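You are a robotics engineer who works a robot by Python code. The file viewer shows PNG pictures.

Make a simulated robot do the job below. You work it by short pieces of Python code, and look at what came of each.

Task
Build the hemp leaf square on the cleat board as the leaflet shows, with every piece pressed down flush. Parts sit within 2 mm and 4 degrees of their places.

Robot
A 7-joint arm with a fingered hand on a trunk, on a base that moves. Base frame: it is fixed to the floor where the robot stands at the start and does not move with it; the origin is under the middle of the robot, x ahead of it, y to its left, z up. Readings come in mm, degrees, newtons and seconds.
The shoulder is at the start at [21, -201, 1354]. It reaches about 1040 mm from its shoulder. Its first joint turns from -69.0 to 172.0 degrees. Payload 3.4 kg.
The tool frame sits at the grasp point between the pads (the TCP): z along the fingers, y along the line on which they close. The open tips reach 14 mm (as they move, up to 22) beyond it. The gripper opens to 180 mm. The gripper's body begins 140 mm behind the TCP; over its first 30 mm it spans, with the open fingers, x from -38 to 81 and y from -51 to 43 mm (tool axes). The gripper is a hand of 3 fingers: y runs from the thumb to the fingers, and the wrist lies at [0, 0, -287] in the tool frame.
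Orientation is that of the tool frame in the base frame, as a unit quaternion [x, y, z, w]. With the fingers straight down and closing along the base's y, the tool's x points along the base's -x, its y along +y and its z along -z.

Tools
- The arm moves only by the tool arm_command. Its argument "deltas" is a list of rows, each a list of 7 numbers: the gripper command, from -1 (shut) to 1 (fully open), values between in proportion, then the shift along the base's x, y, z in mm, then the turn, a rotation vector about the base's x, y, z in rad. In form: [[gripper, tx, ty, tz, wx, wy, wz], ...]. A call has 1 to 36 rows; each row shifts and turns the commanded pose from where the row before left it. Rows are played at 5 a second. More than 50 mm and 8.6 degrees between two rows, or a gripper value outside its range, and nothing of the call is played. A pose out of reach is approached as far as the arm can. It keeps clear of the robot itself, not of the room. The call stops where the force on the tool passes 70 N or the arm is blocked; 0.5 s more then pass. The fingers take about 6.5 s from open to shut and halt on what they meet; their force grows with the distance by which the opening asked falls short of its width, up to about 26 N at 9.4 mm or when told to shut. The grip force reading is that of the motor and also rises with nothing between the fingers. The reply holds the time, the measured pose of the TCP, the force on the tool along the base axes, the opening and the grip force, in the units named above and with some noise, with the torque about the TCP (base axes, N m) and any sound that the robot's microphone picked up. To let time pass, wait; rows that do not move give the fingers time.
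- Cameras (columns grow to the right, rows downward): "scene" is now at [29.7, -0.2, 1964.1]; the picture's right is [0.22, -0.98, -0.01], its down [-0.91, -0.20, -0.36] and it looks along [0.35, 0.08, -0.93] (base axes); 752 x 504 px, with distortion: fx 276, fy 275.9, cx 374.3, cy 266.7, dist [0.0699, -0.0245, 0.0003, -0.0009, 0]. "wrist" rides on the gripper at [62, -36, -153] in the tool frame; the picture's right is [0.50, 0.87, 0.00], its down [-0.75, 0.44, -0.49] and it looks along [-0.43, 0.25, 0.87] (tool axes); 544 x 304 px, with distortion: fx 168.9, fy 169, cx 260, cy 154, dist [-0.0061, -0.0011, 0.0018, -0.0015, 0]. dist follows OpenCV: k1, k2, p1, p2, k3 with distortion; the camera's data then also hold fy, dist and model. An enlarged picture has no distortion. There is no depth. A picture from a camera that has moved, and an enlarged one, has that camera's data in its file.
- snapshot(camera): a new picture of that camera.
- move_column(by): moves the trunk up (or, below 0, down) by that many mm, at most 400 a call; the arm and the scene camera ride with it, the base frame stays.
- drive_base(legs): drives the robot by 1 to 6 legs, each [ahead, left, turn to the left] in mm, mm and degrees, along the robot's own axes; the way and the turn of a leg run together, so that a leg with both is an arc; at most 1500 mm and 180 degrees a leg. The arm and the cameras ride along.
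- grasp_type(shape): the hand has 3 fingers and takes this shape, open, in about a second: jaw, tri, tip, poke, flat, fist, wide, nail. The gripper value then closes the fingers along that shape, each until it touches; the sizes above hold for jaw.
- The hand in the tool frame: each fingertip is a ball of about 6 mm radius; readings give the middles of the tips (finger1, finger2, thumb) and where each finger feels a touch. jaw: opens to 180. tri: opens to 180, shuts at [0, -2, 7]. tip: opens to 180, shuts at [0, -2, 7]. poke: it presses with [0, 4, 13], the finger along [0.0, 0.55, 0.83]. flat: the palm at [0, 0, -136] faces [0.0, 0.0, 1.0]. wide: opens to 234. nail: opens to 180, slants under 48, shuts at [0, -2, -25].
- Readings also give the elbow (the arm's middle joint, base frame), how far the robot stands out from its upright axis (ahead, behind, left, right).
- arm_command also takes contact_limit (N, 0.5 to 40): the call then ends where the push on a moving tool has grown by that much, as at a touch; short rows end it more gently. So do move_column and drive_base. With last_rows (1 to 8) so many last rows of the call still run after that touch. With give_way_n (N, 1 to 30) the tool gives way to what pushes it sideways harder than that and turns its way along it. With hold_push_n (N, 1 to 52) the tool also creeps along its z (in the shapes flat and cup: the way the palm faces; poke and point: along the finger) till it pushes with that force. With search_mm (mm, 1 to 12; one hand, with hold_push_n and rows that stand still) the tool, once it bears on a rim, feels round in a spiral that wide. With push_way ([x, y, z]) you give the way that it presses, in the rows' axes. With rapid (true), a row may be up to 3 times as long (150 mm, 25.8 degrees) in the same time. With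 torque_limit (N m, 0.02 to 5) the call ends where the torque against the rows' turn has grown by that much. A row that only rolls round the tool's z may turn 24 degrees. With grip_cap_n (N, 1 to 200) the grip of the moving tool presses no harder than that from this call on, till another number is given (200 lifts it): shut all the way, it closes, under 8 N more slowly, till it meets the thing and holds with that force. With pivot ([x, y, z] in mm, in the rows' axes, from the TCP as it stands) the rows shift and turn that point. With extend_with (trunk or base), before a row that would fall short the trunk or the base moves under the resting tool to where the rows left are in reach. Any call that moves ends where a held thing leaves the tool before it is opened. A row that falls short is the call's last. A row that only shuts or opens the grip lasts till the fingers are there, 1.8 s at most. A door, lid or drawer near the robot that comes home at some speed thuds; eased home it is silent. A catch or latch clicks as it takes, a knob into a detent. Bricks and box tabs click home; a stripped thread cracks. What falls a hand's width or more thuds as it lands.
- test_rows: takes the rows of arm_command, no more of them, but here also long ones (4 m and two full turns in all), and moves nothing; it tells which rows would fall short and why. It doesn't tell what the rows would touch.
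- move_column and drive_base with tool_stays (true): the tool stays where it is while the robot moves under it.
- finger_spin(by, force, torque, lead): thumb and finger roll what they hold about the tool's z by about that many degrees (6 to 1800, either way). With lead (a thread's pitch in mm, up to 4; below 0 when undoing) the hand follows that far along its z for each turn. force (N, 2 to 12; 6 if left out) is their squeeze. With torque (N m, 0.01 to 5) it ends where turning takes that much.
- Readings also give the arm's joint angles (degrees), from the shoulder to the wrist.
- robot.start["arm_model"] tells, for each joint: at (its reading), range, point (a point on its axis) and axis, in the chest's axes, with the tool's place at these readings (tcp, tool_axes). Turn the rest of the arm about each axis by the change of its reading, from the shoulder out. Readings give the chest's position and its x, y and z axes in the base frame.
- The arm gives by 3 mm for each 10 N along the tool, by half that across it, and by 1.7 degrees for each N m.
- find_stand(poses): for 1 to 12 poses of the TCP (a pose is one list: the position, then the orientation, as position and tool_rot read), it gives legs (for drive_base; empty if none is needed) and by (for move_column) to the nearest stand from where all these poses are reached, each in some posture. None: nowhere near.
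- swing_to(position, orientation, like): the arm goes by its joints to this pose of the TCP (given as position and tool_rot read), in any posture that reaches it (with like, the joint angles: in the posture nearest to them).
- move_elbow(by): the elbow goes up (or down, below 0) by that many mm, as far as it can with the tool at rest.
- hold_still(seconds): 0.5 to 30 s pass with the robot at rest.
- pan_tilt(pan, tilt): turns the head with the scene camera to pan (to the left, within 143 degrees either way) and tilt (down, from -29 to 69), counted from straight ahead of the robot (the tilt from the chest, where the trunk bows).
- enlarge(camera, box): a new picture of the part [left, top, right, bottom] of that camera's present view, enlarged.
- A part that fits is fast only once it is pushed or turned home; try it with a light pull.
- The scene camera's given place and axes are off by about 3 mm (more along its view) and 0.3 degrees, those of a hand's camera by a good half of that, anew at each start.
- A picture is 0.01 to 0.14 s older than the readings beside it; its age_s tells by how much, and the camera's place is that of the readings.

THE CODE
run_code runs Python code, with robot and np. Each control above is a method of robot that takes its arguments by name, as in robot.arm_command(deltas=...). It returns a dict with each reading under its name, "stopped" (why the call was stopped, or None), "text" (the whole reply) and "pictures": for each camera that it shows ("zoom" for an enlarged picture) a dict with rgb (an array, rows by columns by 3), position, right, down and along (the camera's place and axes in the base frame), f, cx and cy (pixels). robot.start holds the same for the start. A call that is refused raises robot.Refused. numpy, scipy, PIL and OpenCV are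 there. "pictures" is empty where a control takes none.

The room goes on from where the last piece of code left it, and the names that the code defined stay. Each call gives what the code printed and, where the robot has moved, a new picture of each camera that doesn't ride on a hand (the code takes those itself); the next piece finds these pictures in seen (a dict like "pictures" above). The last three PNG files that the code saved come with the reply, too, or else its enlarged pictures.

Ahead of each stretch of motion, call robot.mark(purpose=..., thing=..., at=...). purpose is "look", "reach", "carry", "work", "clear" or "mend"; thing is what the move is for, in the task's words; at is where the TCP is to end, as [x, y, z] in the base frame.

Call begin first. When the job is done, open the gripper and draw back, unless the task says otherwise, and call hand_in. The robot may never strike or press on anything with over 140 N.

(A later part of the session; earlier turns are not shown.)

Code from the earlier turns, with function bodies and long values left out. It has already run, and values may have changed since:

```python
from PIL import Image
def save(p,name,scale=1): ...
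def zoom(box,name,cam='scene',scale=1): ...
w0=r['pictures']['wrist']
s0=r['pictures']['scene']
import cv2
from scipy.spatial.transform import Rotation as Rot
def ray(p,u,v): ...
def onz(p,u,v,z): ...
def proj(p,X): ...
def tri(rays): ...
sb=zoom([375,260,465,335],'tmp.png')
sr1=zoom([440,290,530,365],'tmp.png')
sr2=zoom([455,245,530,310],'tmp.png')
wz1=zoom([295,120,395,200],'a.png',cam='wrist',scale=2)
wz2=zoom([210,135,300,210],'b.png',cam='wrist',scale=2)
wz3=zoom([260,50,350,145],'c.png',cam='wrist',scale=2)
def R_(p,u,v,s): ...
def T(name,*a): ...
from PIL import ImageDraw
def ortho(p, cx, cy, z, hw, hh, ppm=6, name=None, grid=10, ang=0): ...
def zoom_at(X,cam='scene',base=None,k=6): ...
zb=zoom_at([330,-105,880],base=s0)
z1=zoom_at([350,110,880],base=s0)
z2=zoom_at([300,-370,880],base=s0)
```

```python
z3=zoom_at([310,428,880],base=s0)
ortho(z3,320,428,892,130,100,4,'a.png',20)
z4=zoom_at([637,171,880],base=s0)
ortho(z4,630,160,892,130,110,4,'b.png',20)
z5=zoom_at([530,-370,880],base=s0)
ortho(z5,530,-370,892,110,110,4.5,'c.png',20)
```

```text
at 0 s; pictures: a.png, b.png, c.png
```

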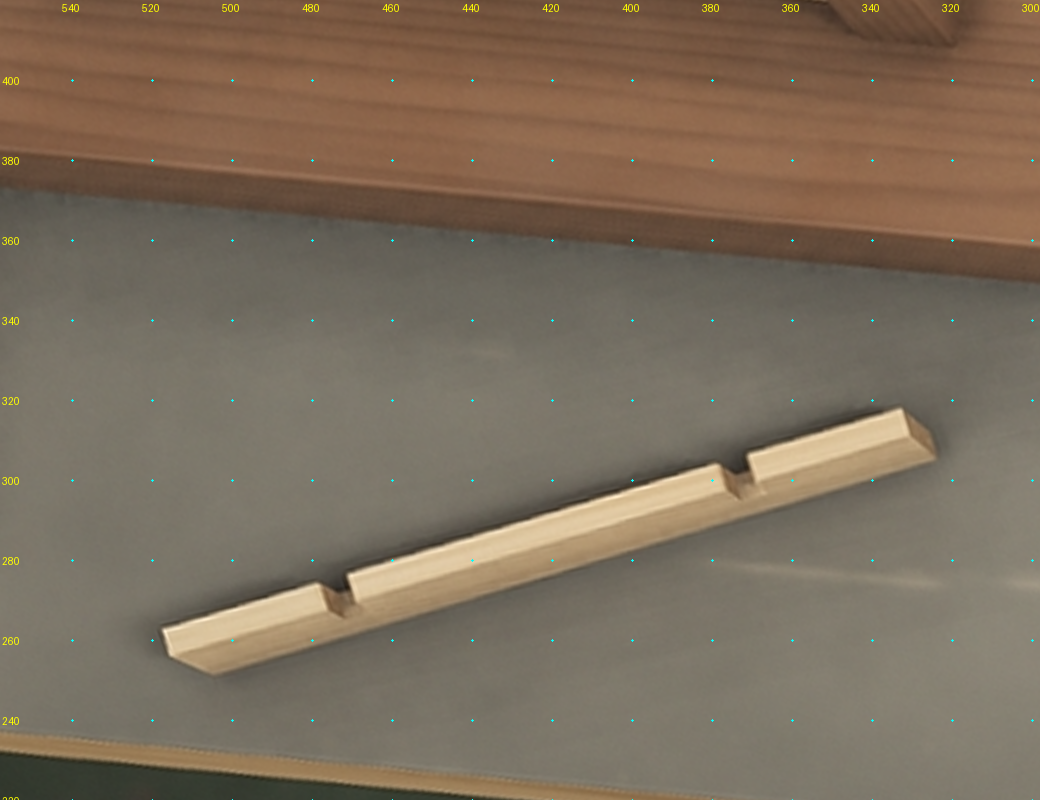

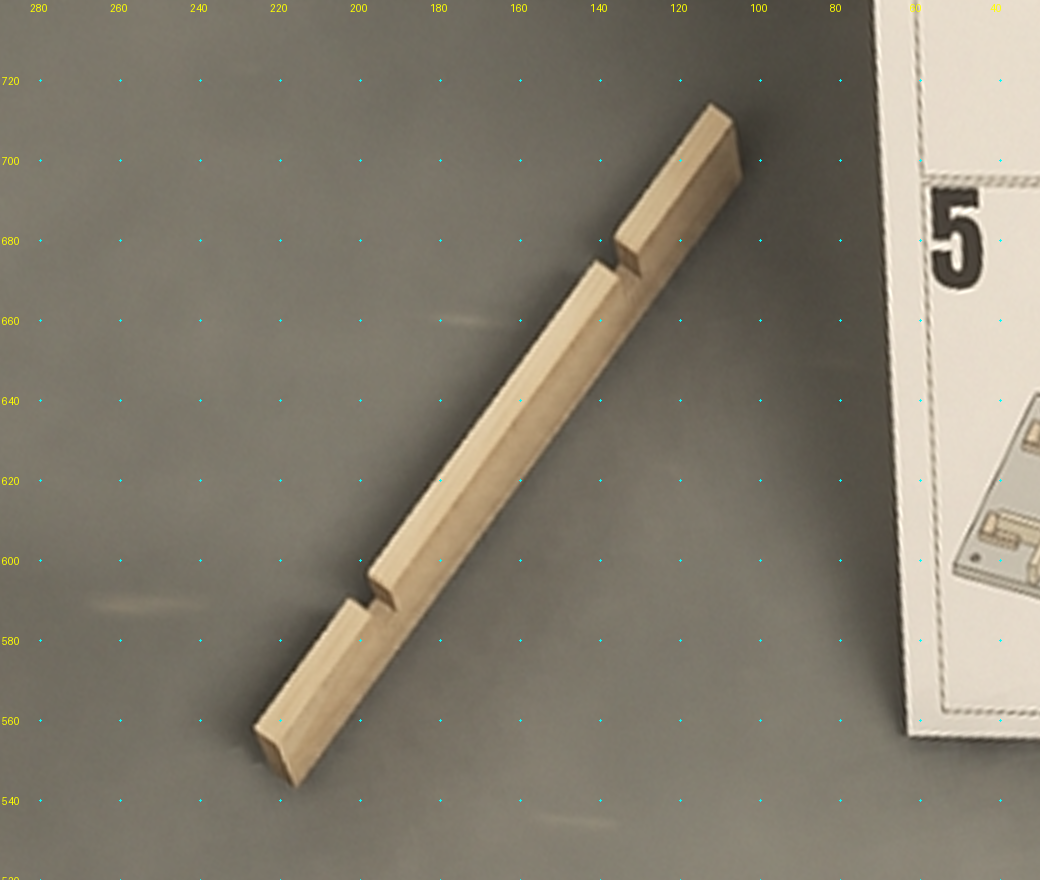

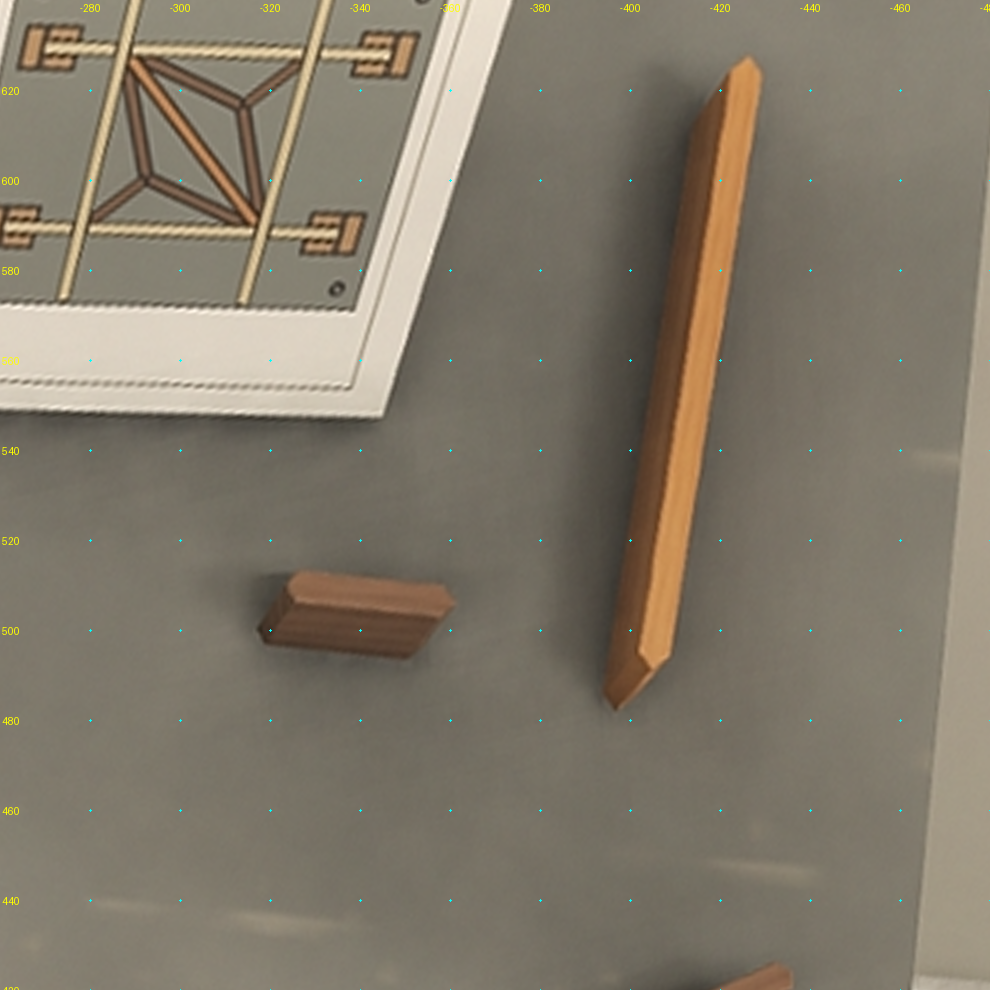

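```python
def tile(ims,name,cols=1):
    h=max(i.shape[0] for i in ims); w=max(i.shape[1] for i in ims)
    rows=(len(ims)+cols-1)//cols
    out=np.zeros((rows*h,cols*w,3),np.uint8)
    for k,i in enumerate(ims): out[(k//cols)*h:(k//cols)*h+i.shape[0],(k%cols)*w:(k%cols)*w+i.shape[1]]=i
    Image.fromarray(out).save(name)
def sr_ortho(c,z,hw,hh,ppm,ang,cam='scene',base=None,n=4):
    if base is None: base=robot.snapshot(camera=cam)['pictures'][cam]
    acc=[]
    for i in range(n):
        p=zoom_at([c[0]+3.1*i,c[1]+4.3*i,z],cam,base,k=6+0.13*i)
        acc.append(ortho(p,c[0],c[1],z,hw,hh,ppm,ang=ang).astype(float))
    return np.mean(acc,0).astype(np.uint8)
# heading = direction of long axis (deg); image right is at ang-90
ims=[]
for c,hd in [((508,-342.5),-95),((207.5,-265.5),-58.5)]:
    ims.append(sr_ortho(c,892,28,11,20,hd+90,base=s0))
ims.append(sr_ortho((508,-342.5),892,28,11,20,-5,cam='wrist',base=w0))
tile(ims,'a.png')
ims=[]
for c,hd in [((409,-403),114),((335.5,-396.5),171),((283,-339.5),15),((204,-393),-10)]:
    ims.append(sr_ortho(c,892,42,9,14,hd+90,base=s0))
tile(ims,'b.png')
ims=[]
for c,hd in [((409,-403),114),((335.5,-396.5),171),((283,-339.5),15),((204,-393),-10)]:
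    ims.append(sr_ortho(c,892,42,9,14,hd+90,cam='wrist',base=w0))
tile(ims,'c.png')
```

```text
at 0 s; pictures: a.png, b.png, c.png
```

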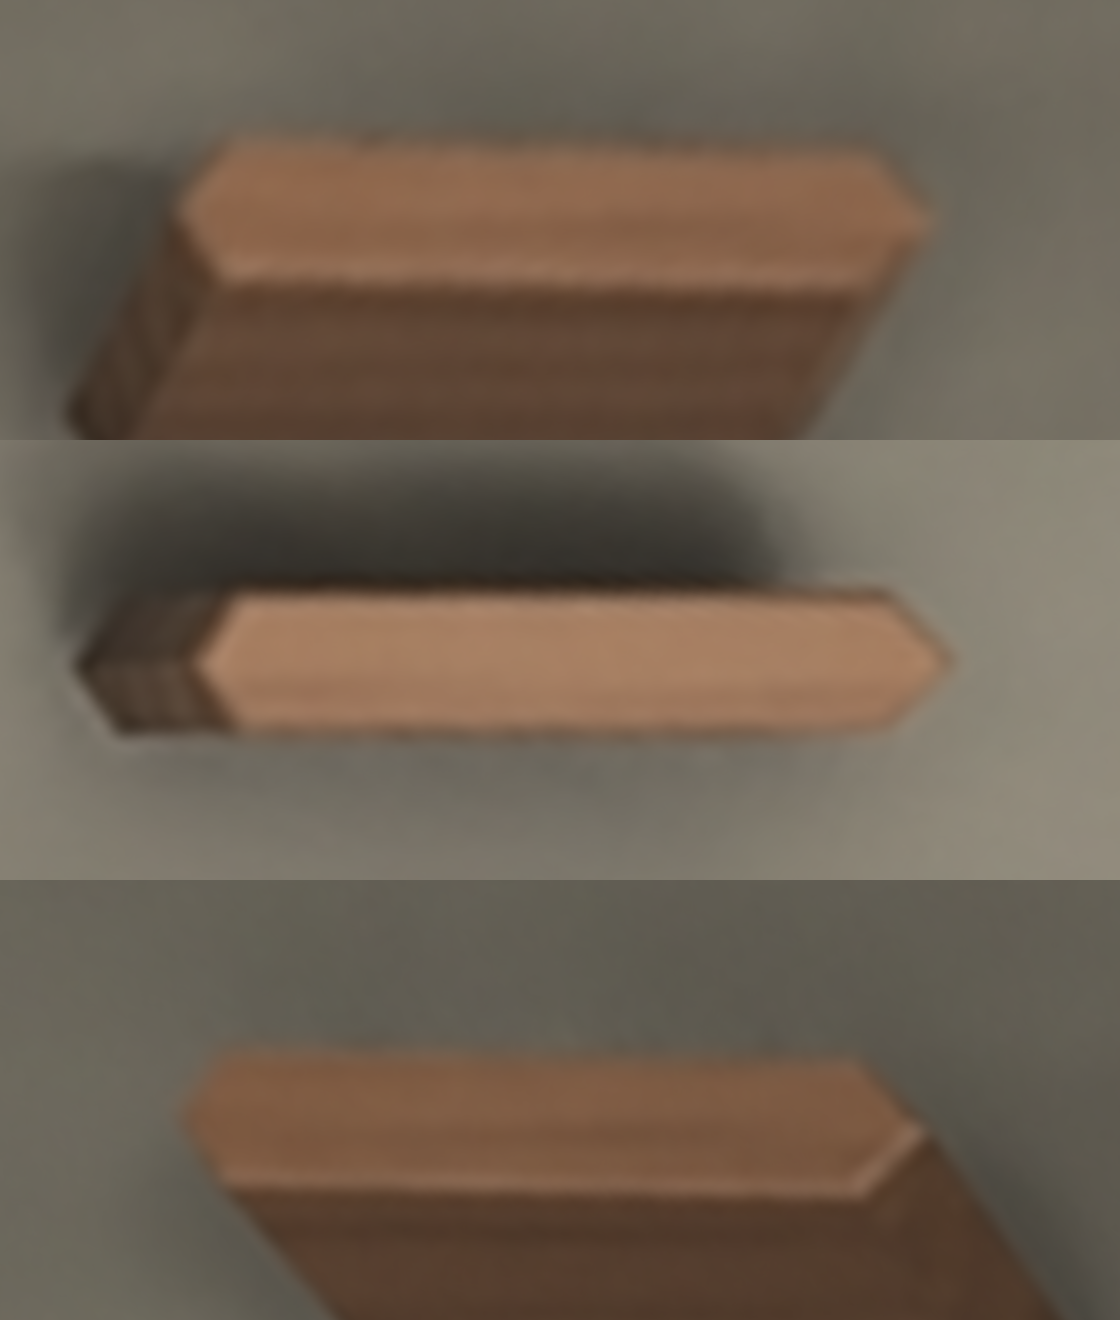

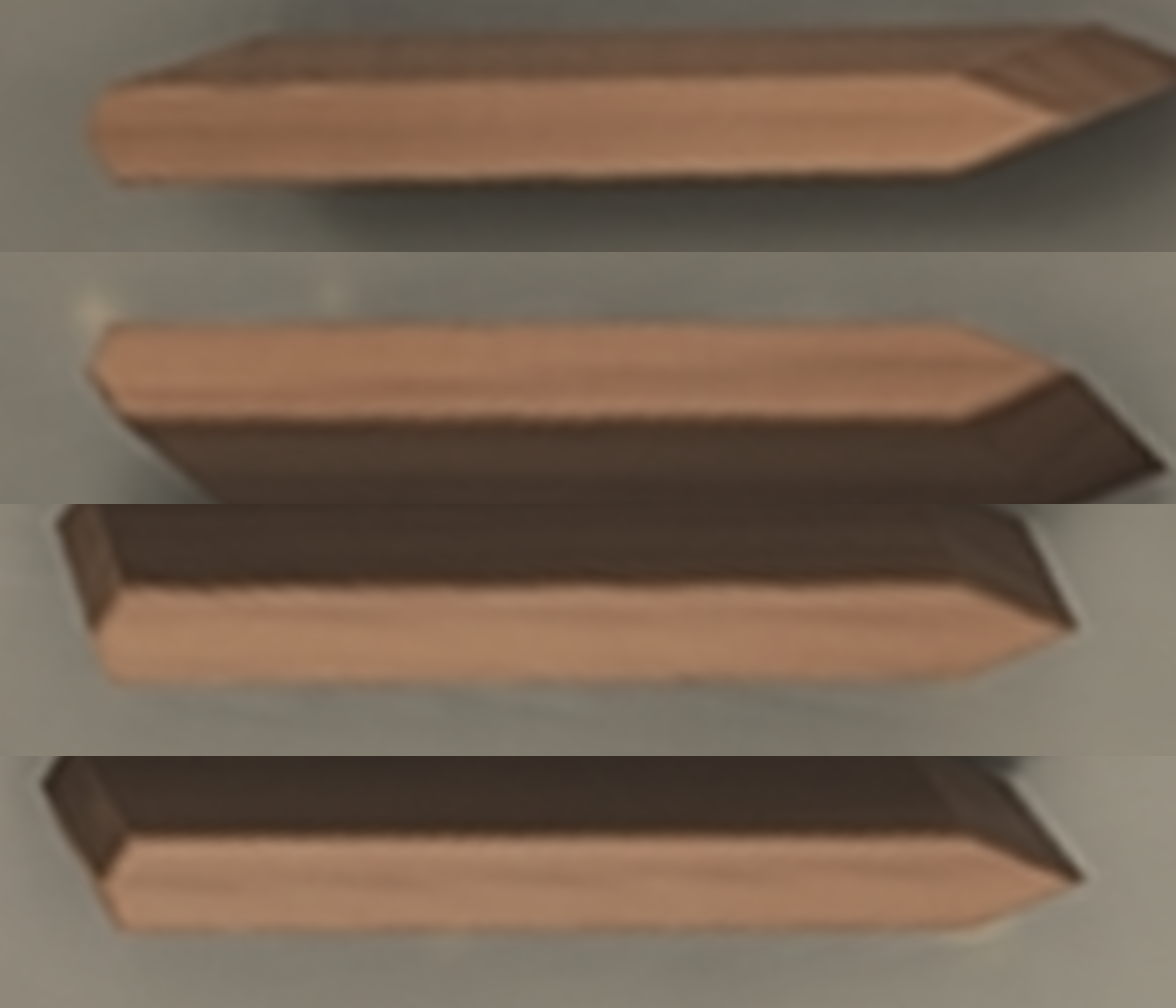

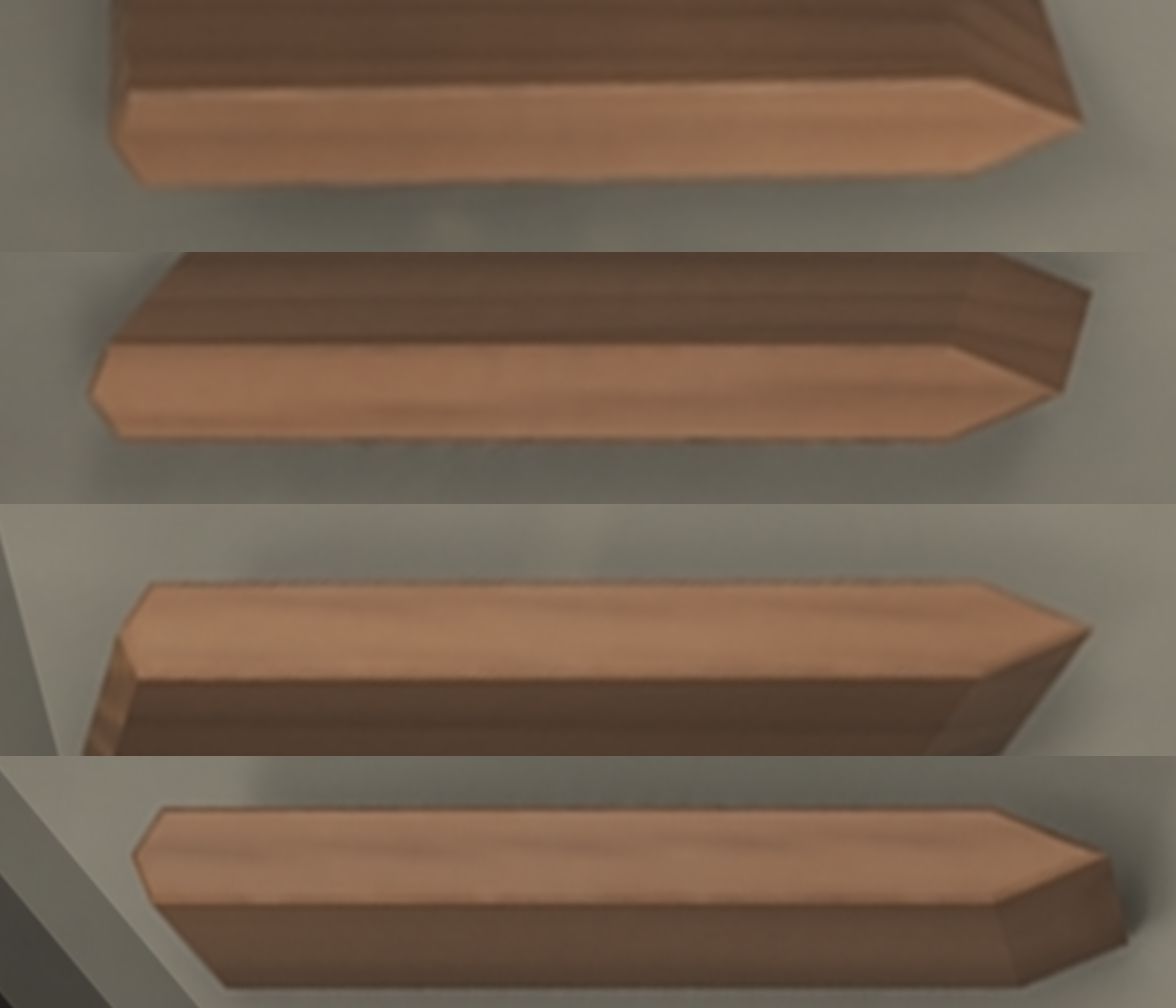

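```python
def Rdown(psi):
    c,s=np.cos(np.radians(psi)),np.sin(np.radians(psi))
    return np.array([[c,s,0],[s,-c,0],[0,0,-1]]).T
def Q(psi): return list(Rot.from_matrix(Rdown(psi)).as_quat())
print(Q(180))
poses=dict(A1=[287,424,890,-73.4],A2=[634,166,890,-36.2],B1=[347,170,890,-11.6],B2=[396,68,890,-18],D=[559,-415,890,171],P1=[409,-403,890,114.5],P4=[204,-393,890,-10],K1=[207,-265,890,-58.5],K1up=[207,-265,960,-58.5],K2=[508,-342,890,-96],bA=[293,-104,900,-95.4],bB=[345,-108,900,-5.4])
P=[[*v[:3],*Q(v[3])] for v in poses.values()]
print(robot.find_stand(poses=P)['text'])
for k,p in zip(poses,P): print(k,robot.find_stand(poses=[p])['text'])
zl=zoom([380,170,525,270],'tmp.png')
# leaflet as a rectangle
from scipy.optimize import least_squares
BL=onz(zl,57,365,871);BR=onz(zl,540,469,871);print(BL,BR)
e=(BR-BL)/np.linalg.norm(BR-BL)
for uv,B in [((113,33),BL),((690,143),BR)]:
    o,d=ray(zl,*uv); t=((B-o)@e)/(d@e); print(o+t*d)
zf=zoom([225,190,350,280],'a.png',scale=1.5)
wz4=zoom([410,200,544,304],'b.png',cam='wrist',scale=2)
```

```text
[np.float64(6.123233995736766e-17), np.float64(1.0), np.float64(0.0), np.float64(0.0)]
legs: [[75.0, 150.0, 0.0]]
by: 0.0
A1 legs: [[0.0, 150.0, 0.0]]
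by: 0.0
A2 legs: [[75.0, 150.0, 0.0]]
by: 0.0
B1 legs: []
by: 0.0
B2 legs: []
by: 0.0
D legs: []
by: 0.0
P1 legs: []
by: 0.0
P4 legs: []
by: 0.0
K1 legs: []
by: 0.0
K1up legs: [[-75.0, 0.0, 0.0]]
by: 0.0
K2 legs: []
by: 0.0
bA legs: []
by: 0.0
bB legs: []
by: 0.0
[567.26189803  63.0050724  871.        ] [ 558.90417071 -352.48511601  871.        ]
[ 698.81858906   60.35876454 1147.2869266 ]
[ 710.48810856 -355.53427879 1123.82339933]
at 0 s; pictures: scene, tmp.png, a.png, b.png
```

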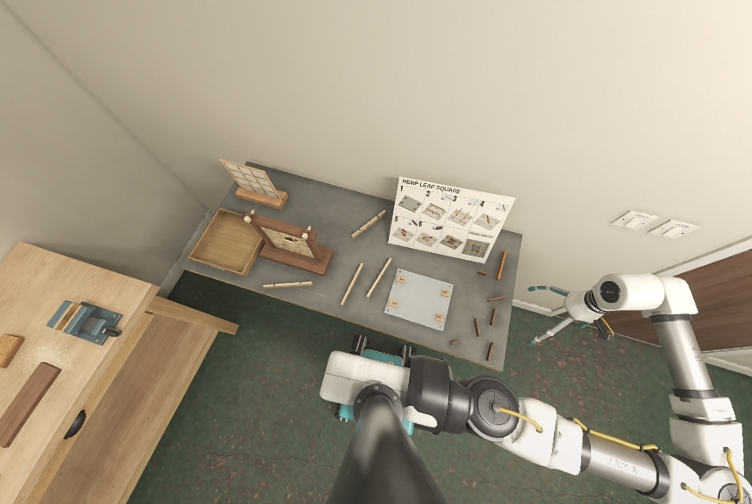

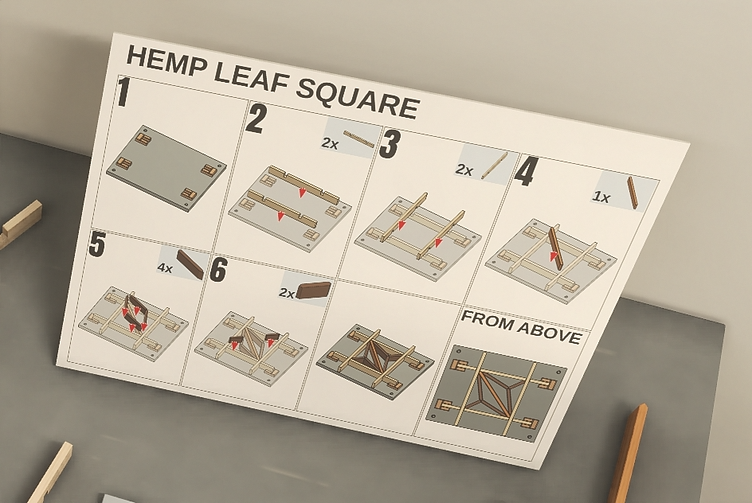

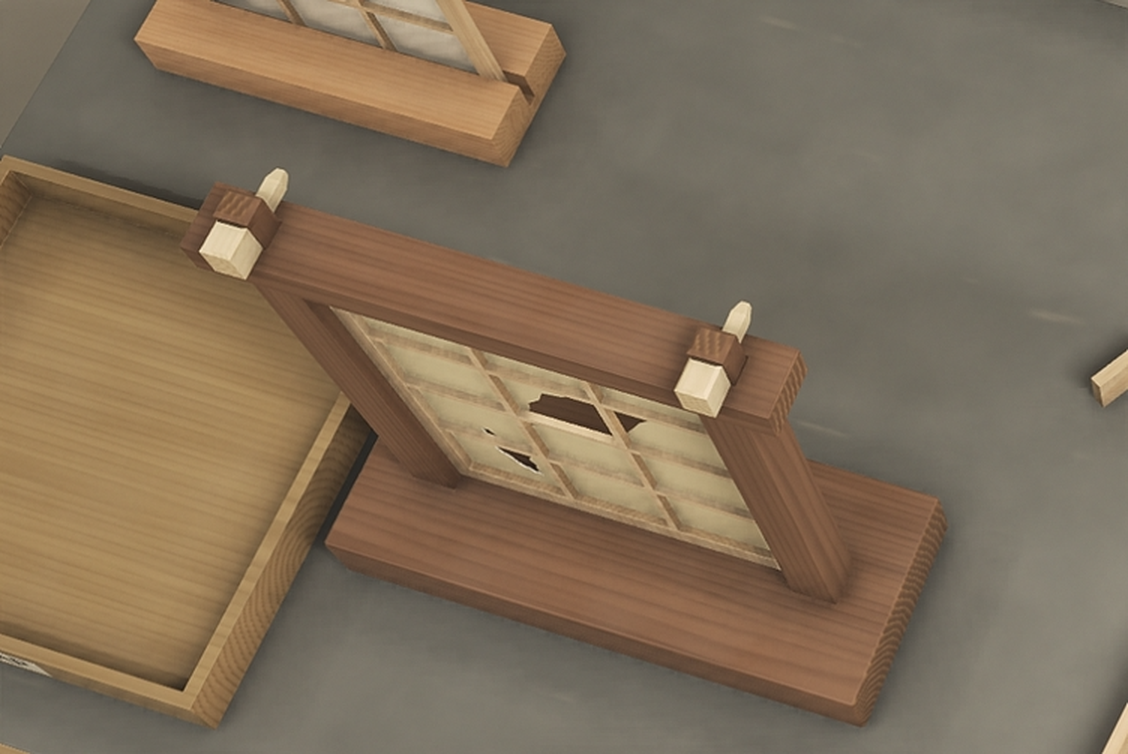

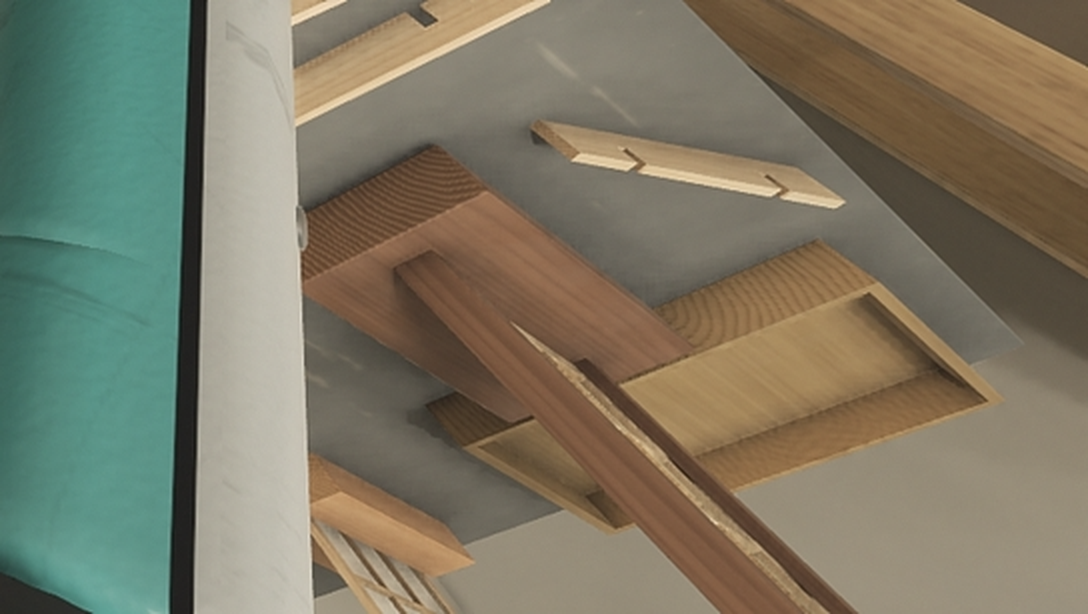

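```python
Xb=T('frame base top corner',(zf,852,703,1.5),(wz4,488,191,2))
def onz_(p,u,v,s,z): return onz(p,(u+.5)/s-.5,(v+.5)/s-.5,z)
pb=onz_(zf,834,602,1.5,Xb[2]);print('post base',pb)
for z in (1050,1080,1100,1120): print(z,onz_(zf,767,421,1.5,z).round(),onz_(zf,705,405,1.5,z).round(),onz_(zf,712,345,1.5,z).round(),onz_(zf,215,262,1.5,z).round())
print('post centre',onz_(zf,815,575,1.5,Xb[2]))
AM=robot.start['arm_model']
cp=np.array(robot.start['chest position']);ca=np.array(robot.start['chest axes']).T
def fk(q):
    Tm=np.eye(4);pts=[]
    for i in range(7):
        a=np.array(AM['axis'][i]);a/=np.linalg.norm(a);p=np.array(AM['point'][i])
        pts.append(Tm[:3,:3]@p+Tm[:3,3])
        R=Rot.from_rotvec(a*np.radians(q[i]-AM['at'][i])).as_matrix()
        M=np.eye(4);M[:3,:3]=R;M[:3,3]=p-R@p;Tm=Tm@M
    return Tm[:3,:3]@np.array(AM['tcp'])+Tm[:3,3],Tm[:3,:3]@np.array(AM['tool_axes']).T,np.array(pts)
lo,hi=np.array(AM['range']).T
def ik(pos,psi,q0,chest=None):
    c=cp if chest is None else chest
    def f(q):
        p,R,_=fk(q)
        return np.r_[ca@p+c-pos,300*Rot.from_matrix(ca@R@Rdown(psi).T).as_rotvec(),0.02*(q-q0)]
    s=least_squares(f,np.clip(q0,lo+.1,hi-.1),bounds=(lo,hi)); return s.x,np.linalg.norm(s.fun[:6])
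def ikpath(wps,q0,chest=None):
    q=np.array(q0,float)
    for a,b in zip(wps[:-1],wps[1:]):
        a=np.array(a,float);b=np.array(b,float)
        for t in np.linspace(0,1,12)[1:]:
            w=a+(b-a)*t;q,e=ik(w[:3],w[3],q,chest)
        print(b,q.round(),round(e,1),'elbow',(ca@fk(q)[2][3]+(cp if chest is None else chest)).round())
    return q
W=[[312,-472,1095,180],[340,-100,1000,230],[287,424,950,286.6],[287,424,890,286.6],[293,-104,930,264.6],[634,166,950,323.8],[634,166,890,323.8]]
ikpath(W,AM['at'])
print(robot.test_rows(deltas=[[-0.6,28,372,-95,0,0,np.radians(50)],[-0.6,-53,524,-50,0,0,np.radians(56.6)],[-0.6,0,0,-60,0,0,0],[-0.6,6,-528,40,0,0,np.radians(-22)],[-0.6,341,270,20,0,0,np.radians(59)],[-0.6,0,0,-60,0,0,0]])['text'])
```

```text
frame base top corner [357.3 294.4 899.8] [0.1 0.1]
post base [406.52259429 318.16202061 899.79005018]
1050 [ 429.  326. 1050.] [ 431.  355. 1050.] [ 460.  361. 1050.] [ 453.  594. 1050.]
1080 [ 416.  316. 1080.] [ 418.  344. 1080.] [ 446.  350. 1080.] [ 439.  574. 1080.]
1100 [ 408.  309. 1100.] [ 409.  336. 1100.] [ 437.  342. 1100.] [ 430.  561. 1100.]
1120 [ 399.  301. 1120.] [ 400.  328. 1120.] [ 427.  334. 1120.] [ 420.  548. 1120.]
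post centre [418.43273627 331.53502017 899.79005018]
[ 340. -100. 1000.  230.] [  80.   46.  -90.  125. -100.   88.  119.] 0.0 elbow [ 307. -455. 1303.]
[287.  424.  950.  286.6] [  66.  -23.  -85.   69. -116.   86.   73.] 65.5 elbow [ 333.  -21. 1214.]
[287.  424.  890.  286.6] [  55.  -23.  -83.   66. -127.   86.   69.] 63.5 elbow [ 303.  -21. 1162.]
[ 293.  -104.   930.   264.6] [  55.   47.  -75.  130. -116.   96.   84.] 0.0 elbow [ 260. -459. 1195.]
[634.  166.  950.  323.8] [  77.  -13.  -75.   26. -112.   86.  -15.] 0.0 elbow [ 380.  -82. 1276.]
[634.  166.  890.  323.8] [  73.  -18.  -76.   16. -113.   79.  -21.] 0.0 elbow [ 364.  -55. 1256.]
would fall short: row 2, 3, 4 (row 2: joint 2 at its end (1 is at the shoulder); short by 91.0 mm and 10.0 degrees; another posture of the arm reaches the last pose; with extend_with the robot looks for a place from which the rows are in reach)
fingertips at the last pose, as now bent (base frame): [[670.0, 79.0, 886.0], [537.0, 177.0, 886.0], [689.0, 244.0, 886.0]]
at 0 s; pictures: scene
```

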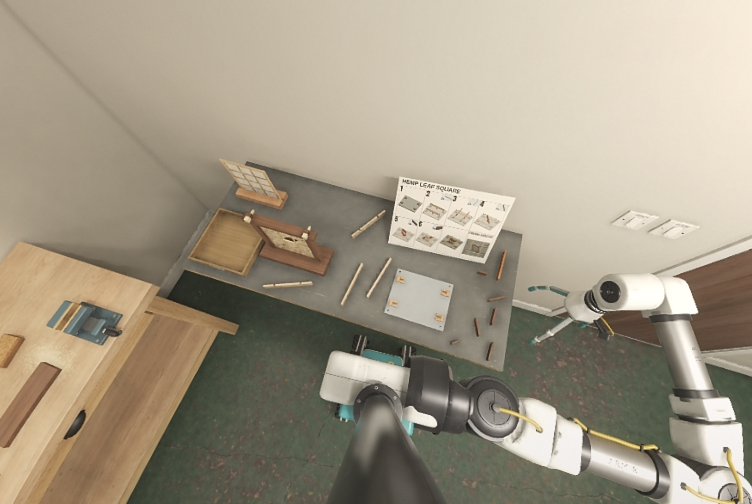

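```python
for uv,z in [((238,330),0),((160,288),850),((322,355),1354),((340,415),150),((355,338),150)]: print(uv,onz(s0,*uv,z).round())
ch=cp+np.array([0,200,0])
W=[[312,-272,1095,180],[310,100,1000,240],[287,424,950,286.6],[287,424,890,286.6],[293,-104,930,264.6],[634,166,950,323.8],[634,166,890,323.8],[397,-113,900,264.6],[347,170,890,348.4],[340,-160,900,354.6],[396,68,890,342],[350,-56,900,354.6],[559,-415,890,171],[345,-108,900,219.6],[409,-403,890,294.5],[380,-100,900,242],[283,-339,890,195],[340,-140,900,197],[335,-396,890,171],[320,-110,900,242],[204,-393,890,350],[204,-393,950,350],[207,-265,890,301.5],[207,-265,950,301.5],[508,-342,890,264]]
q=ikpath(W,AM['at'],ch)
```

```text
(238, 330) [113. 996.   0.]
(160, 288) [172. 937. 850.]
(322, 355) [  44.  119. 1354.]
(340, 415) [-219.  158.  150.]
(355, 338) [213. 178. 150.]
[ 310.  100. 1000.  240.] [  80.   46.  -90.  130. -101.   89.  114.] 0.0 elbow [ 305. -257. 1301.]
[287.  424.  950.  286.6] [  76.   -8.  -95.   92. -104.   87.   84.] 0.0 elbow [ 386.   82. 1261.]
[287.  424.  890.  286.6] [  72.   -8. -100.   89. -108.   83.   82.] 0.0 elbow [ 377.   83. 1231.]
[ 293.  -104.   930.   264.6] [  83.   83. -107.  129. -106.   72.   54.] 0.0 elbow [  98. -379. 1335.]
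[634.  166.  950.  323.8] [ 84.  18. -98.  58. -90.  78. -13.] 0.0 elbow [ 394.  -88. 1308.]
[634.  166.  890.  323.8] [ 79.  16. -99.  54. -92.  74. -15.] 0.0 elbow [ 391.  -76. 1276.]
[ 397.  -113.   900.   264.6] [  80.   71. -104.  110. -101.   69.   46.] 0.0 elbow [ 171. -355. 1320.]
[347.  170.  890.  348.4] [  81.   31. -107.  113. -107.   74.    8.] 0.0 elbow [ 361. -170. 1286.]
[ 340.  -160.   900.   354.6] [  88.   82. -115.  116. -103.   66.  -48.] 0.0 elbow [ 101. -378. 1337.]
[396.  68. 890. 342.] [  83.   45. -109.  111. -104.   70.   -3.] 0.0 elbow [ 310. -253. 1307.]
[350.  -56.  900.  354.6] [  87.   67. -114.  120. -105.   68.  -29.] 0.0 elbow [ 196. -344. 1330.]
[ 559. -415.  890.  171.] [  78.   59. -107.   38.  -72.   68.   76.] 0.0 elbow [ 238. -315. 1298.]
[ 345.  -108.   900.   219.6] [  85.   75. -112.  118. -105.   67.   96.] 0.0 elbow [ 145. -366. 1331.]
[ 409.  -403.   890.   294.5] [  85.   84. -112.   75.  -83.   63.  -35.] 0.0 elbow [  90. -380. 1335.]
[ 380. -100.  900.  242.] [  86.   71. -111.  113. -102.   67.   73.] 0.0 elbow [ 174. -354. 1330.]
[ 283. -339.  890.  195.] [  85.  102. -113.  102.  -95.   62.   77.] 0.0 elbow [ -28. -384. 1346.]
[ 340. -140.  900.  197.] [  85.   80. -112.  117. -104.   67.  113.] 0.0 elbow [ 115. -375. 1334.]
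[ 335. -396.  890.  171.] [  85.   95. -113.   87.  -88.   62.   91.] 0.0 elbow [  18. -387. 1342.]
[ 320. -110.  900.  242.] [  85.   78. -112.  122. -106.   67.   75.] 0.0 elbow [ 125. -372. 1332.]
[ 204. -393.  890.  350.] [  81.  113. -113.  101.  -93.   59.  -91.] 0.0 elbow [-101. -367. 1360.]
[ 204. -393.  950.  350.] [  81.  117. -103.  105.  -92.   68.  -92.] 0.0 elbow [-126. -358. 1369.]
[ 207.  -265.   890.   301.5] [  82.  110. -114.  120. -105.   61.  -18.] 0.0 elbow [ -83. -373. 1355.]
[ 207.  -265.   950.   301.5] [  83.  115. -106.  125. -100.   71.  -20.] 0.0 elbow [-113. -363. 1361.]
[ 508. -342.  890.  264.] [  81.   70. -107.   66.  -82.   66.    1.] 0.0 elbow [ 181. -351. 1319.]
at 0 s; pictures: none, as the robot has not moved
```

```python
robot.mark(purpose='reach',thing='first notched strip',at=[312,-272,1095])
r=robot.drive_base(legs=[[0,200,0]]); print(r['text'])
```

```text
t: 2.2
position: [310.8, -274.6, 1096.3]
tool_rot: [-0.001, 1.0, 0.0, -0.001]
force: [0.3, -0.1, 0.3]
wrist_torque: [0.01, 0.02, -0.01]
width: 179.7
grasp_force: 0.0
shape: jaw
fingertips: [[83.3, 47.6, 7.3], [-83.4, 48.7, 7.0], [-0.1, -95.2, 6.8]]
joint angles: [86.8, 101.6, -81.9, 115.8, -87.6, 94.1, 104.2]
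elbow: [-25.5, -386.9, 1359.6]
trunk travel left (down, up): [-460.0, 83.0]
robot x, y, heading: [0.6, 197.1, -0.1]
stands out: [403.0, 267.0, 265.0, 656.0]
chest position: [3.0, 189.6, 1352.7]
chest axes: [[1.0, 0.0, -0.0046], [0.0, 1.0, 0.0059], [0.0046, -0.0059, 1.0]]
head pan, tilt: [12.5, 68.8]
at 2 s; pictures: scene
```

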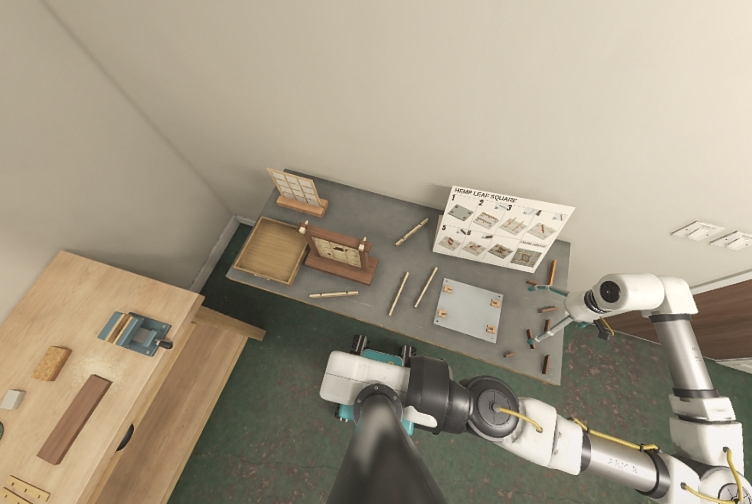

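```python
for i in range(4):
    r=robot.snapshot(camera='wrist'); p=r['pictures']['wrist']; print(p['position'],p['right'],p['along'],[k for k in r.keys()])
w1=p
s1=robot.snapshot(camera='scene')['pictures']['scene']; print(s1['position'],s1['right'],s1['along'])
save(w1,'a.png',2)
zb1=zoom_at([330,-105,880],base=s1)
ortho(zb1,345,-105,880,140,120,4,'b.png',20)
ortho(zb,345,-105,880,140,120,4,'c.png',20)
```

```text
[ 247.4 -311.7 1250.8] [-0.5018  0.865   0.0019] [ 0.4245  0.2482 -0.8707] ['stopped', 'text', 'taken', 'pictures']
[ 247.4 -311.7 1250.8] [-0.5018  0.865   0.0019] [ 0.4245  0.2482 -0.8707] ['stopped', 'text', 'taken', 'pictures']
[ 247.4 -311.7 1250.8] [-0.5018  0.865   0.0019] [ 0.4245  0.2482 -0.8707] ['stopped', 'text', 'taken', 'pictures']
[ 247.4 -311.7 1250.8] [-0.5018  0.865   0.0019] [ 0.4245  0.2482 -0.8707] ['stopped', 'text', 'taken', 'pictures']
[  29.7  197.7 1964.1] [ 0.2169 -0.9762 -0.0059] [ 0.3528  0.084  -0.9319]
at 2 s; pictures: a.png, b.png, c.png
```

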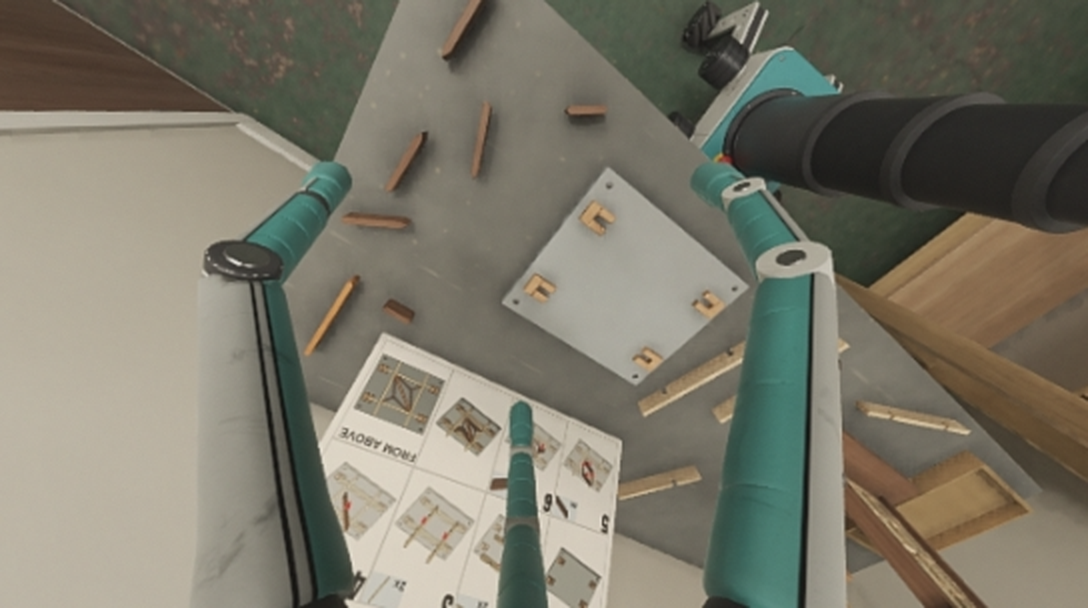

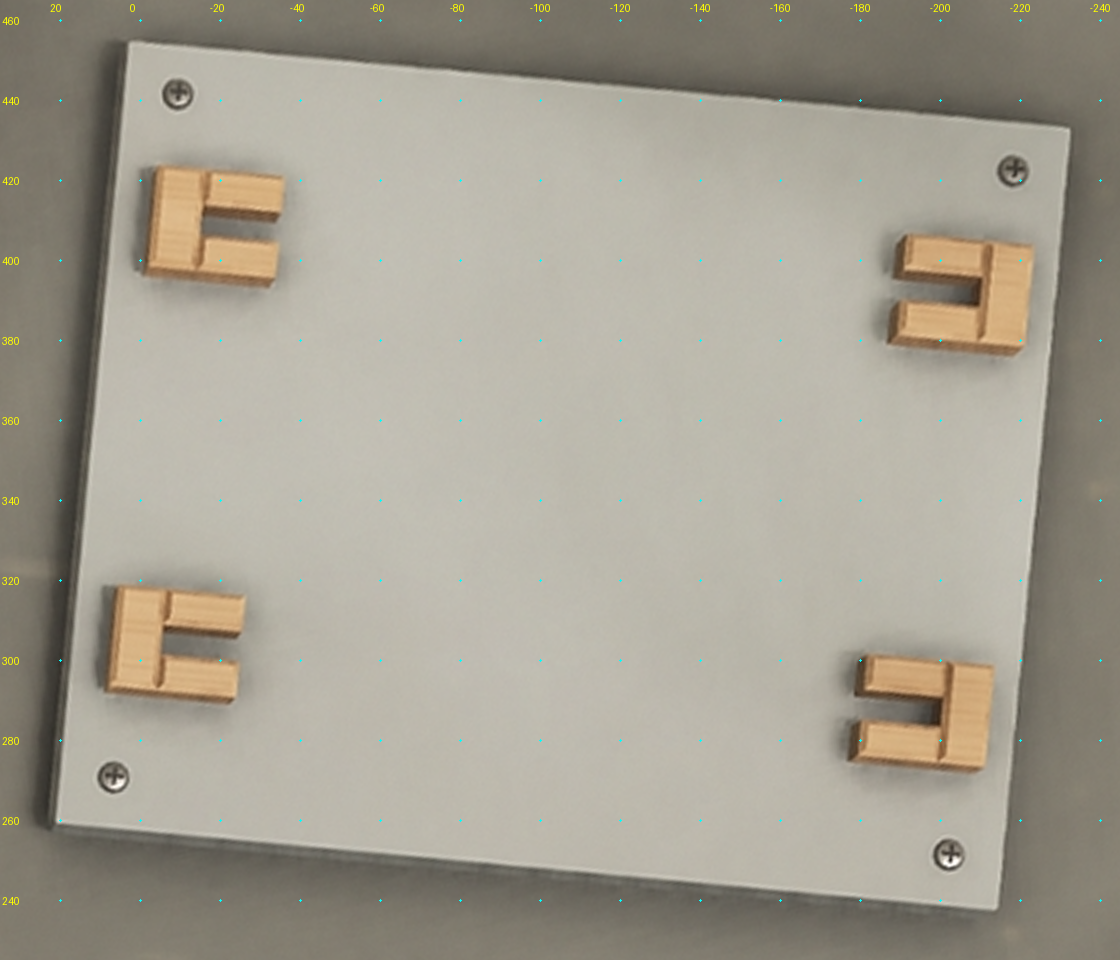

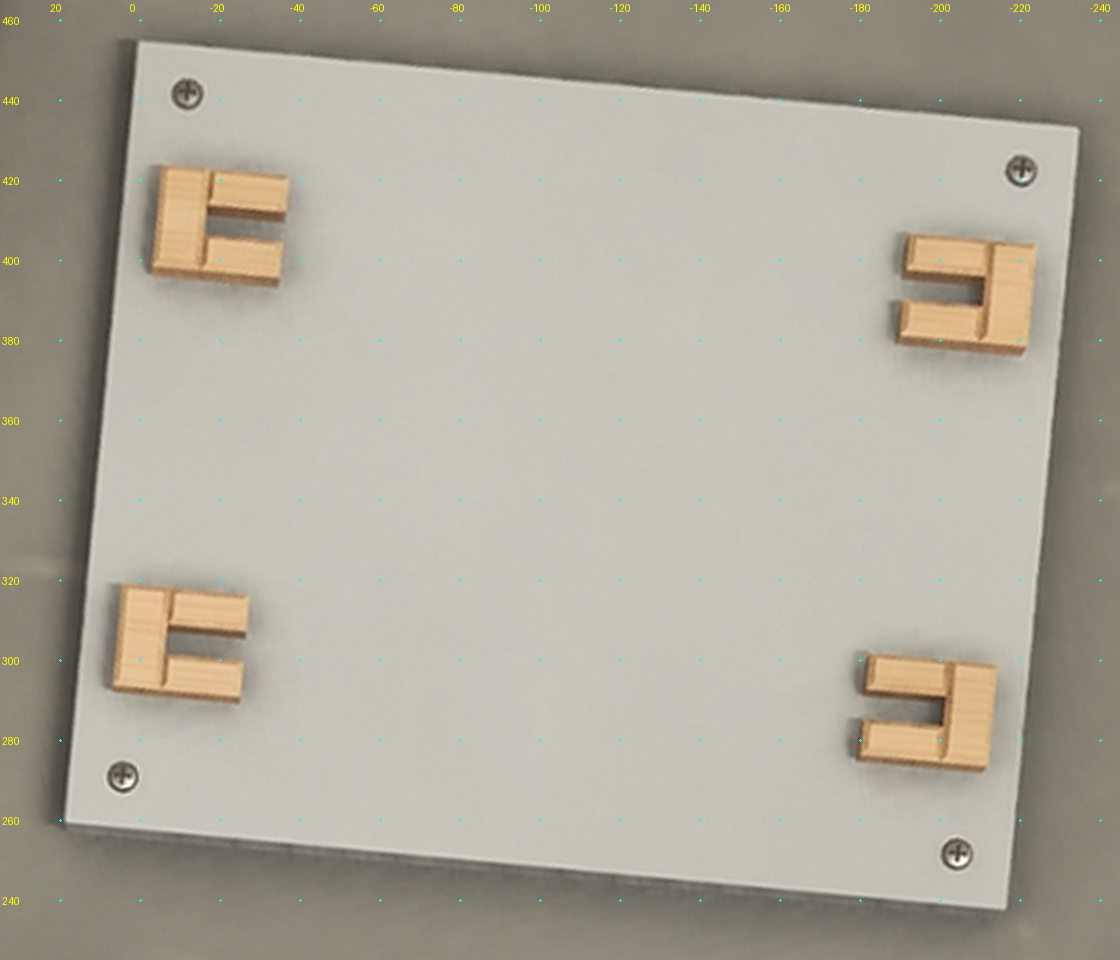

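```python
def inimg(p,X,m=3):
    uv=proj(p,X);H,W=p['rgb'].shape[:2]
    return (uv[...,0]>m)&(uv[...,0]<W-1-m)&(uv[...,1]>m)&(uv[...,1]<H-1-m)&((np.asarray(X)-p['position'])@p['along']>0)
def screw(p,c,z=880):
    c=np.array(c,float)
    for it in range(2):
        im=ortho(p,c[0],c[1],z,8,8,10).astype(float).mean(2)
        # ring fit on radial gradient
        gy,gx=np.gradient(cv2.GaussianBlur(im,(0,0),2))
        th=np.linspace(0,2*np.pi,72,endpoint=False)
        best=None
        for rad in (35,37,39,41):
            Kx=np.zeros((91,91));Ky=Kx.copy()
            for t in th:
                Kx[int(round(45+rad*np.sin(t))),int(round(45+rad*np.cos(t)))]=np.cos(t);Ky[int(round(45+rad*np.sin(t))),int(round(45+rad*np.cos(t)))]=np.sin(t)
            S=cv2.filter2D(gx,-1,Kx)+cv2.filter2D(gy,-1,Ky)
            v,u=np.unravel_index(S.argmax(),S.shape)
            if best is None or S.max()>best[0]: best=(S.max(),u,v,rad)
        c=c+np.array([-(best[2]-80)/10,-(best[1]-80)/10])
    return np.r_[c,z]
SC={'FL':(442,-11),'FR':(422,-220),'NL':(271,5),'NR':(252,-204)}
scr={}
for k,c in SC.items():
    pw=zoom_at([*c,880],'wrist',w1)
    obs={'s0':zb,'s1':zb1,'w1':pw}
    if k[1]=='R': obs['w0']=wz1
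    rr={}
    for n,p in obs.items():
        X=screw(p,c); print(k,n,X.round(1)); d=X-p['position']; rr[n]=(p['position'],d/np.linalg.norm(d))
    scr[k]=rr
    if 'w0' in rr: print('  wrist stereo',tri([rr['w0'],rr['w1']]))
ims=[]
for c in [(390,-205),(287,-195),(408,-20),(303,-10)]:
    ims.append(zoom_at([*c,884],'wrist',w1,k=11)['rgb'])
tile(ims,'a.png',2)
# keep wrist views of the loose pieces
loose=dict(D=(559,-415),P1=(409,-403),P2=(335.5,-396.5),P3=(283,-339.5),P4=(204,-393),K1=(207.5,-265.5),K2=(508,-342.5),A1=(287,424),A2=(634,166),B1=(347,170),B2=(396,68))
W1={k:zoom_at([*c,882],'wrist',w1,k=5) for k,c in loose.items()}
S1={k:zoom_at([*c,882],'scene',s1) for k,c in loose.items()}
CW1=[zoom_at([*c,884],'wrist',w1) for c in [(390,-205),(287,-195),(408,-20),(303,-10)]]
tile([W1[k]['rgb'] for k in ('D','K1','K2','A1','A2','B2')],'b.png',2)
```

```text
FL s0 [441.5 -11.8 880. ]
FL s1 [441.5  -9.3 880. ]
FL w1 [442.   -7.6 880. ]
FR s0 [ 422.3 -220.2  880. ]
FR s1 [ 422.3 -218.2  880. ]
FR w1 [ 422.8 -214.9  880. ]
FR w0 [ 422.4 -220.4  880. ]
  wrist stereo (array([ 427.53706814, -212.19622867,  869.56684985]), [np.float64(0.17911030466671637), np.float64(0.17911030466687464)])
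NL s0 [270.9   4.4 880. ]
NL s1 [270.7   6.7 880. ]
NL w1 [272.   8. 880.]
NR s0 [ 251.5 -204.2  880. ]
NR s1 [ 251.3 -202.1  880. ]
NR w1 [ 252.9 -199.2  880. ]
NR w0 [ 252.9 -204.   880. ]
  wrist stereo (array([ 253.03913764, -196.40750336,  870.79595961]), [np.float64(0.002615716727558036), np.float64(0.0026157167276425466)])
at 2 s; pictures: a.png, b.png
```

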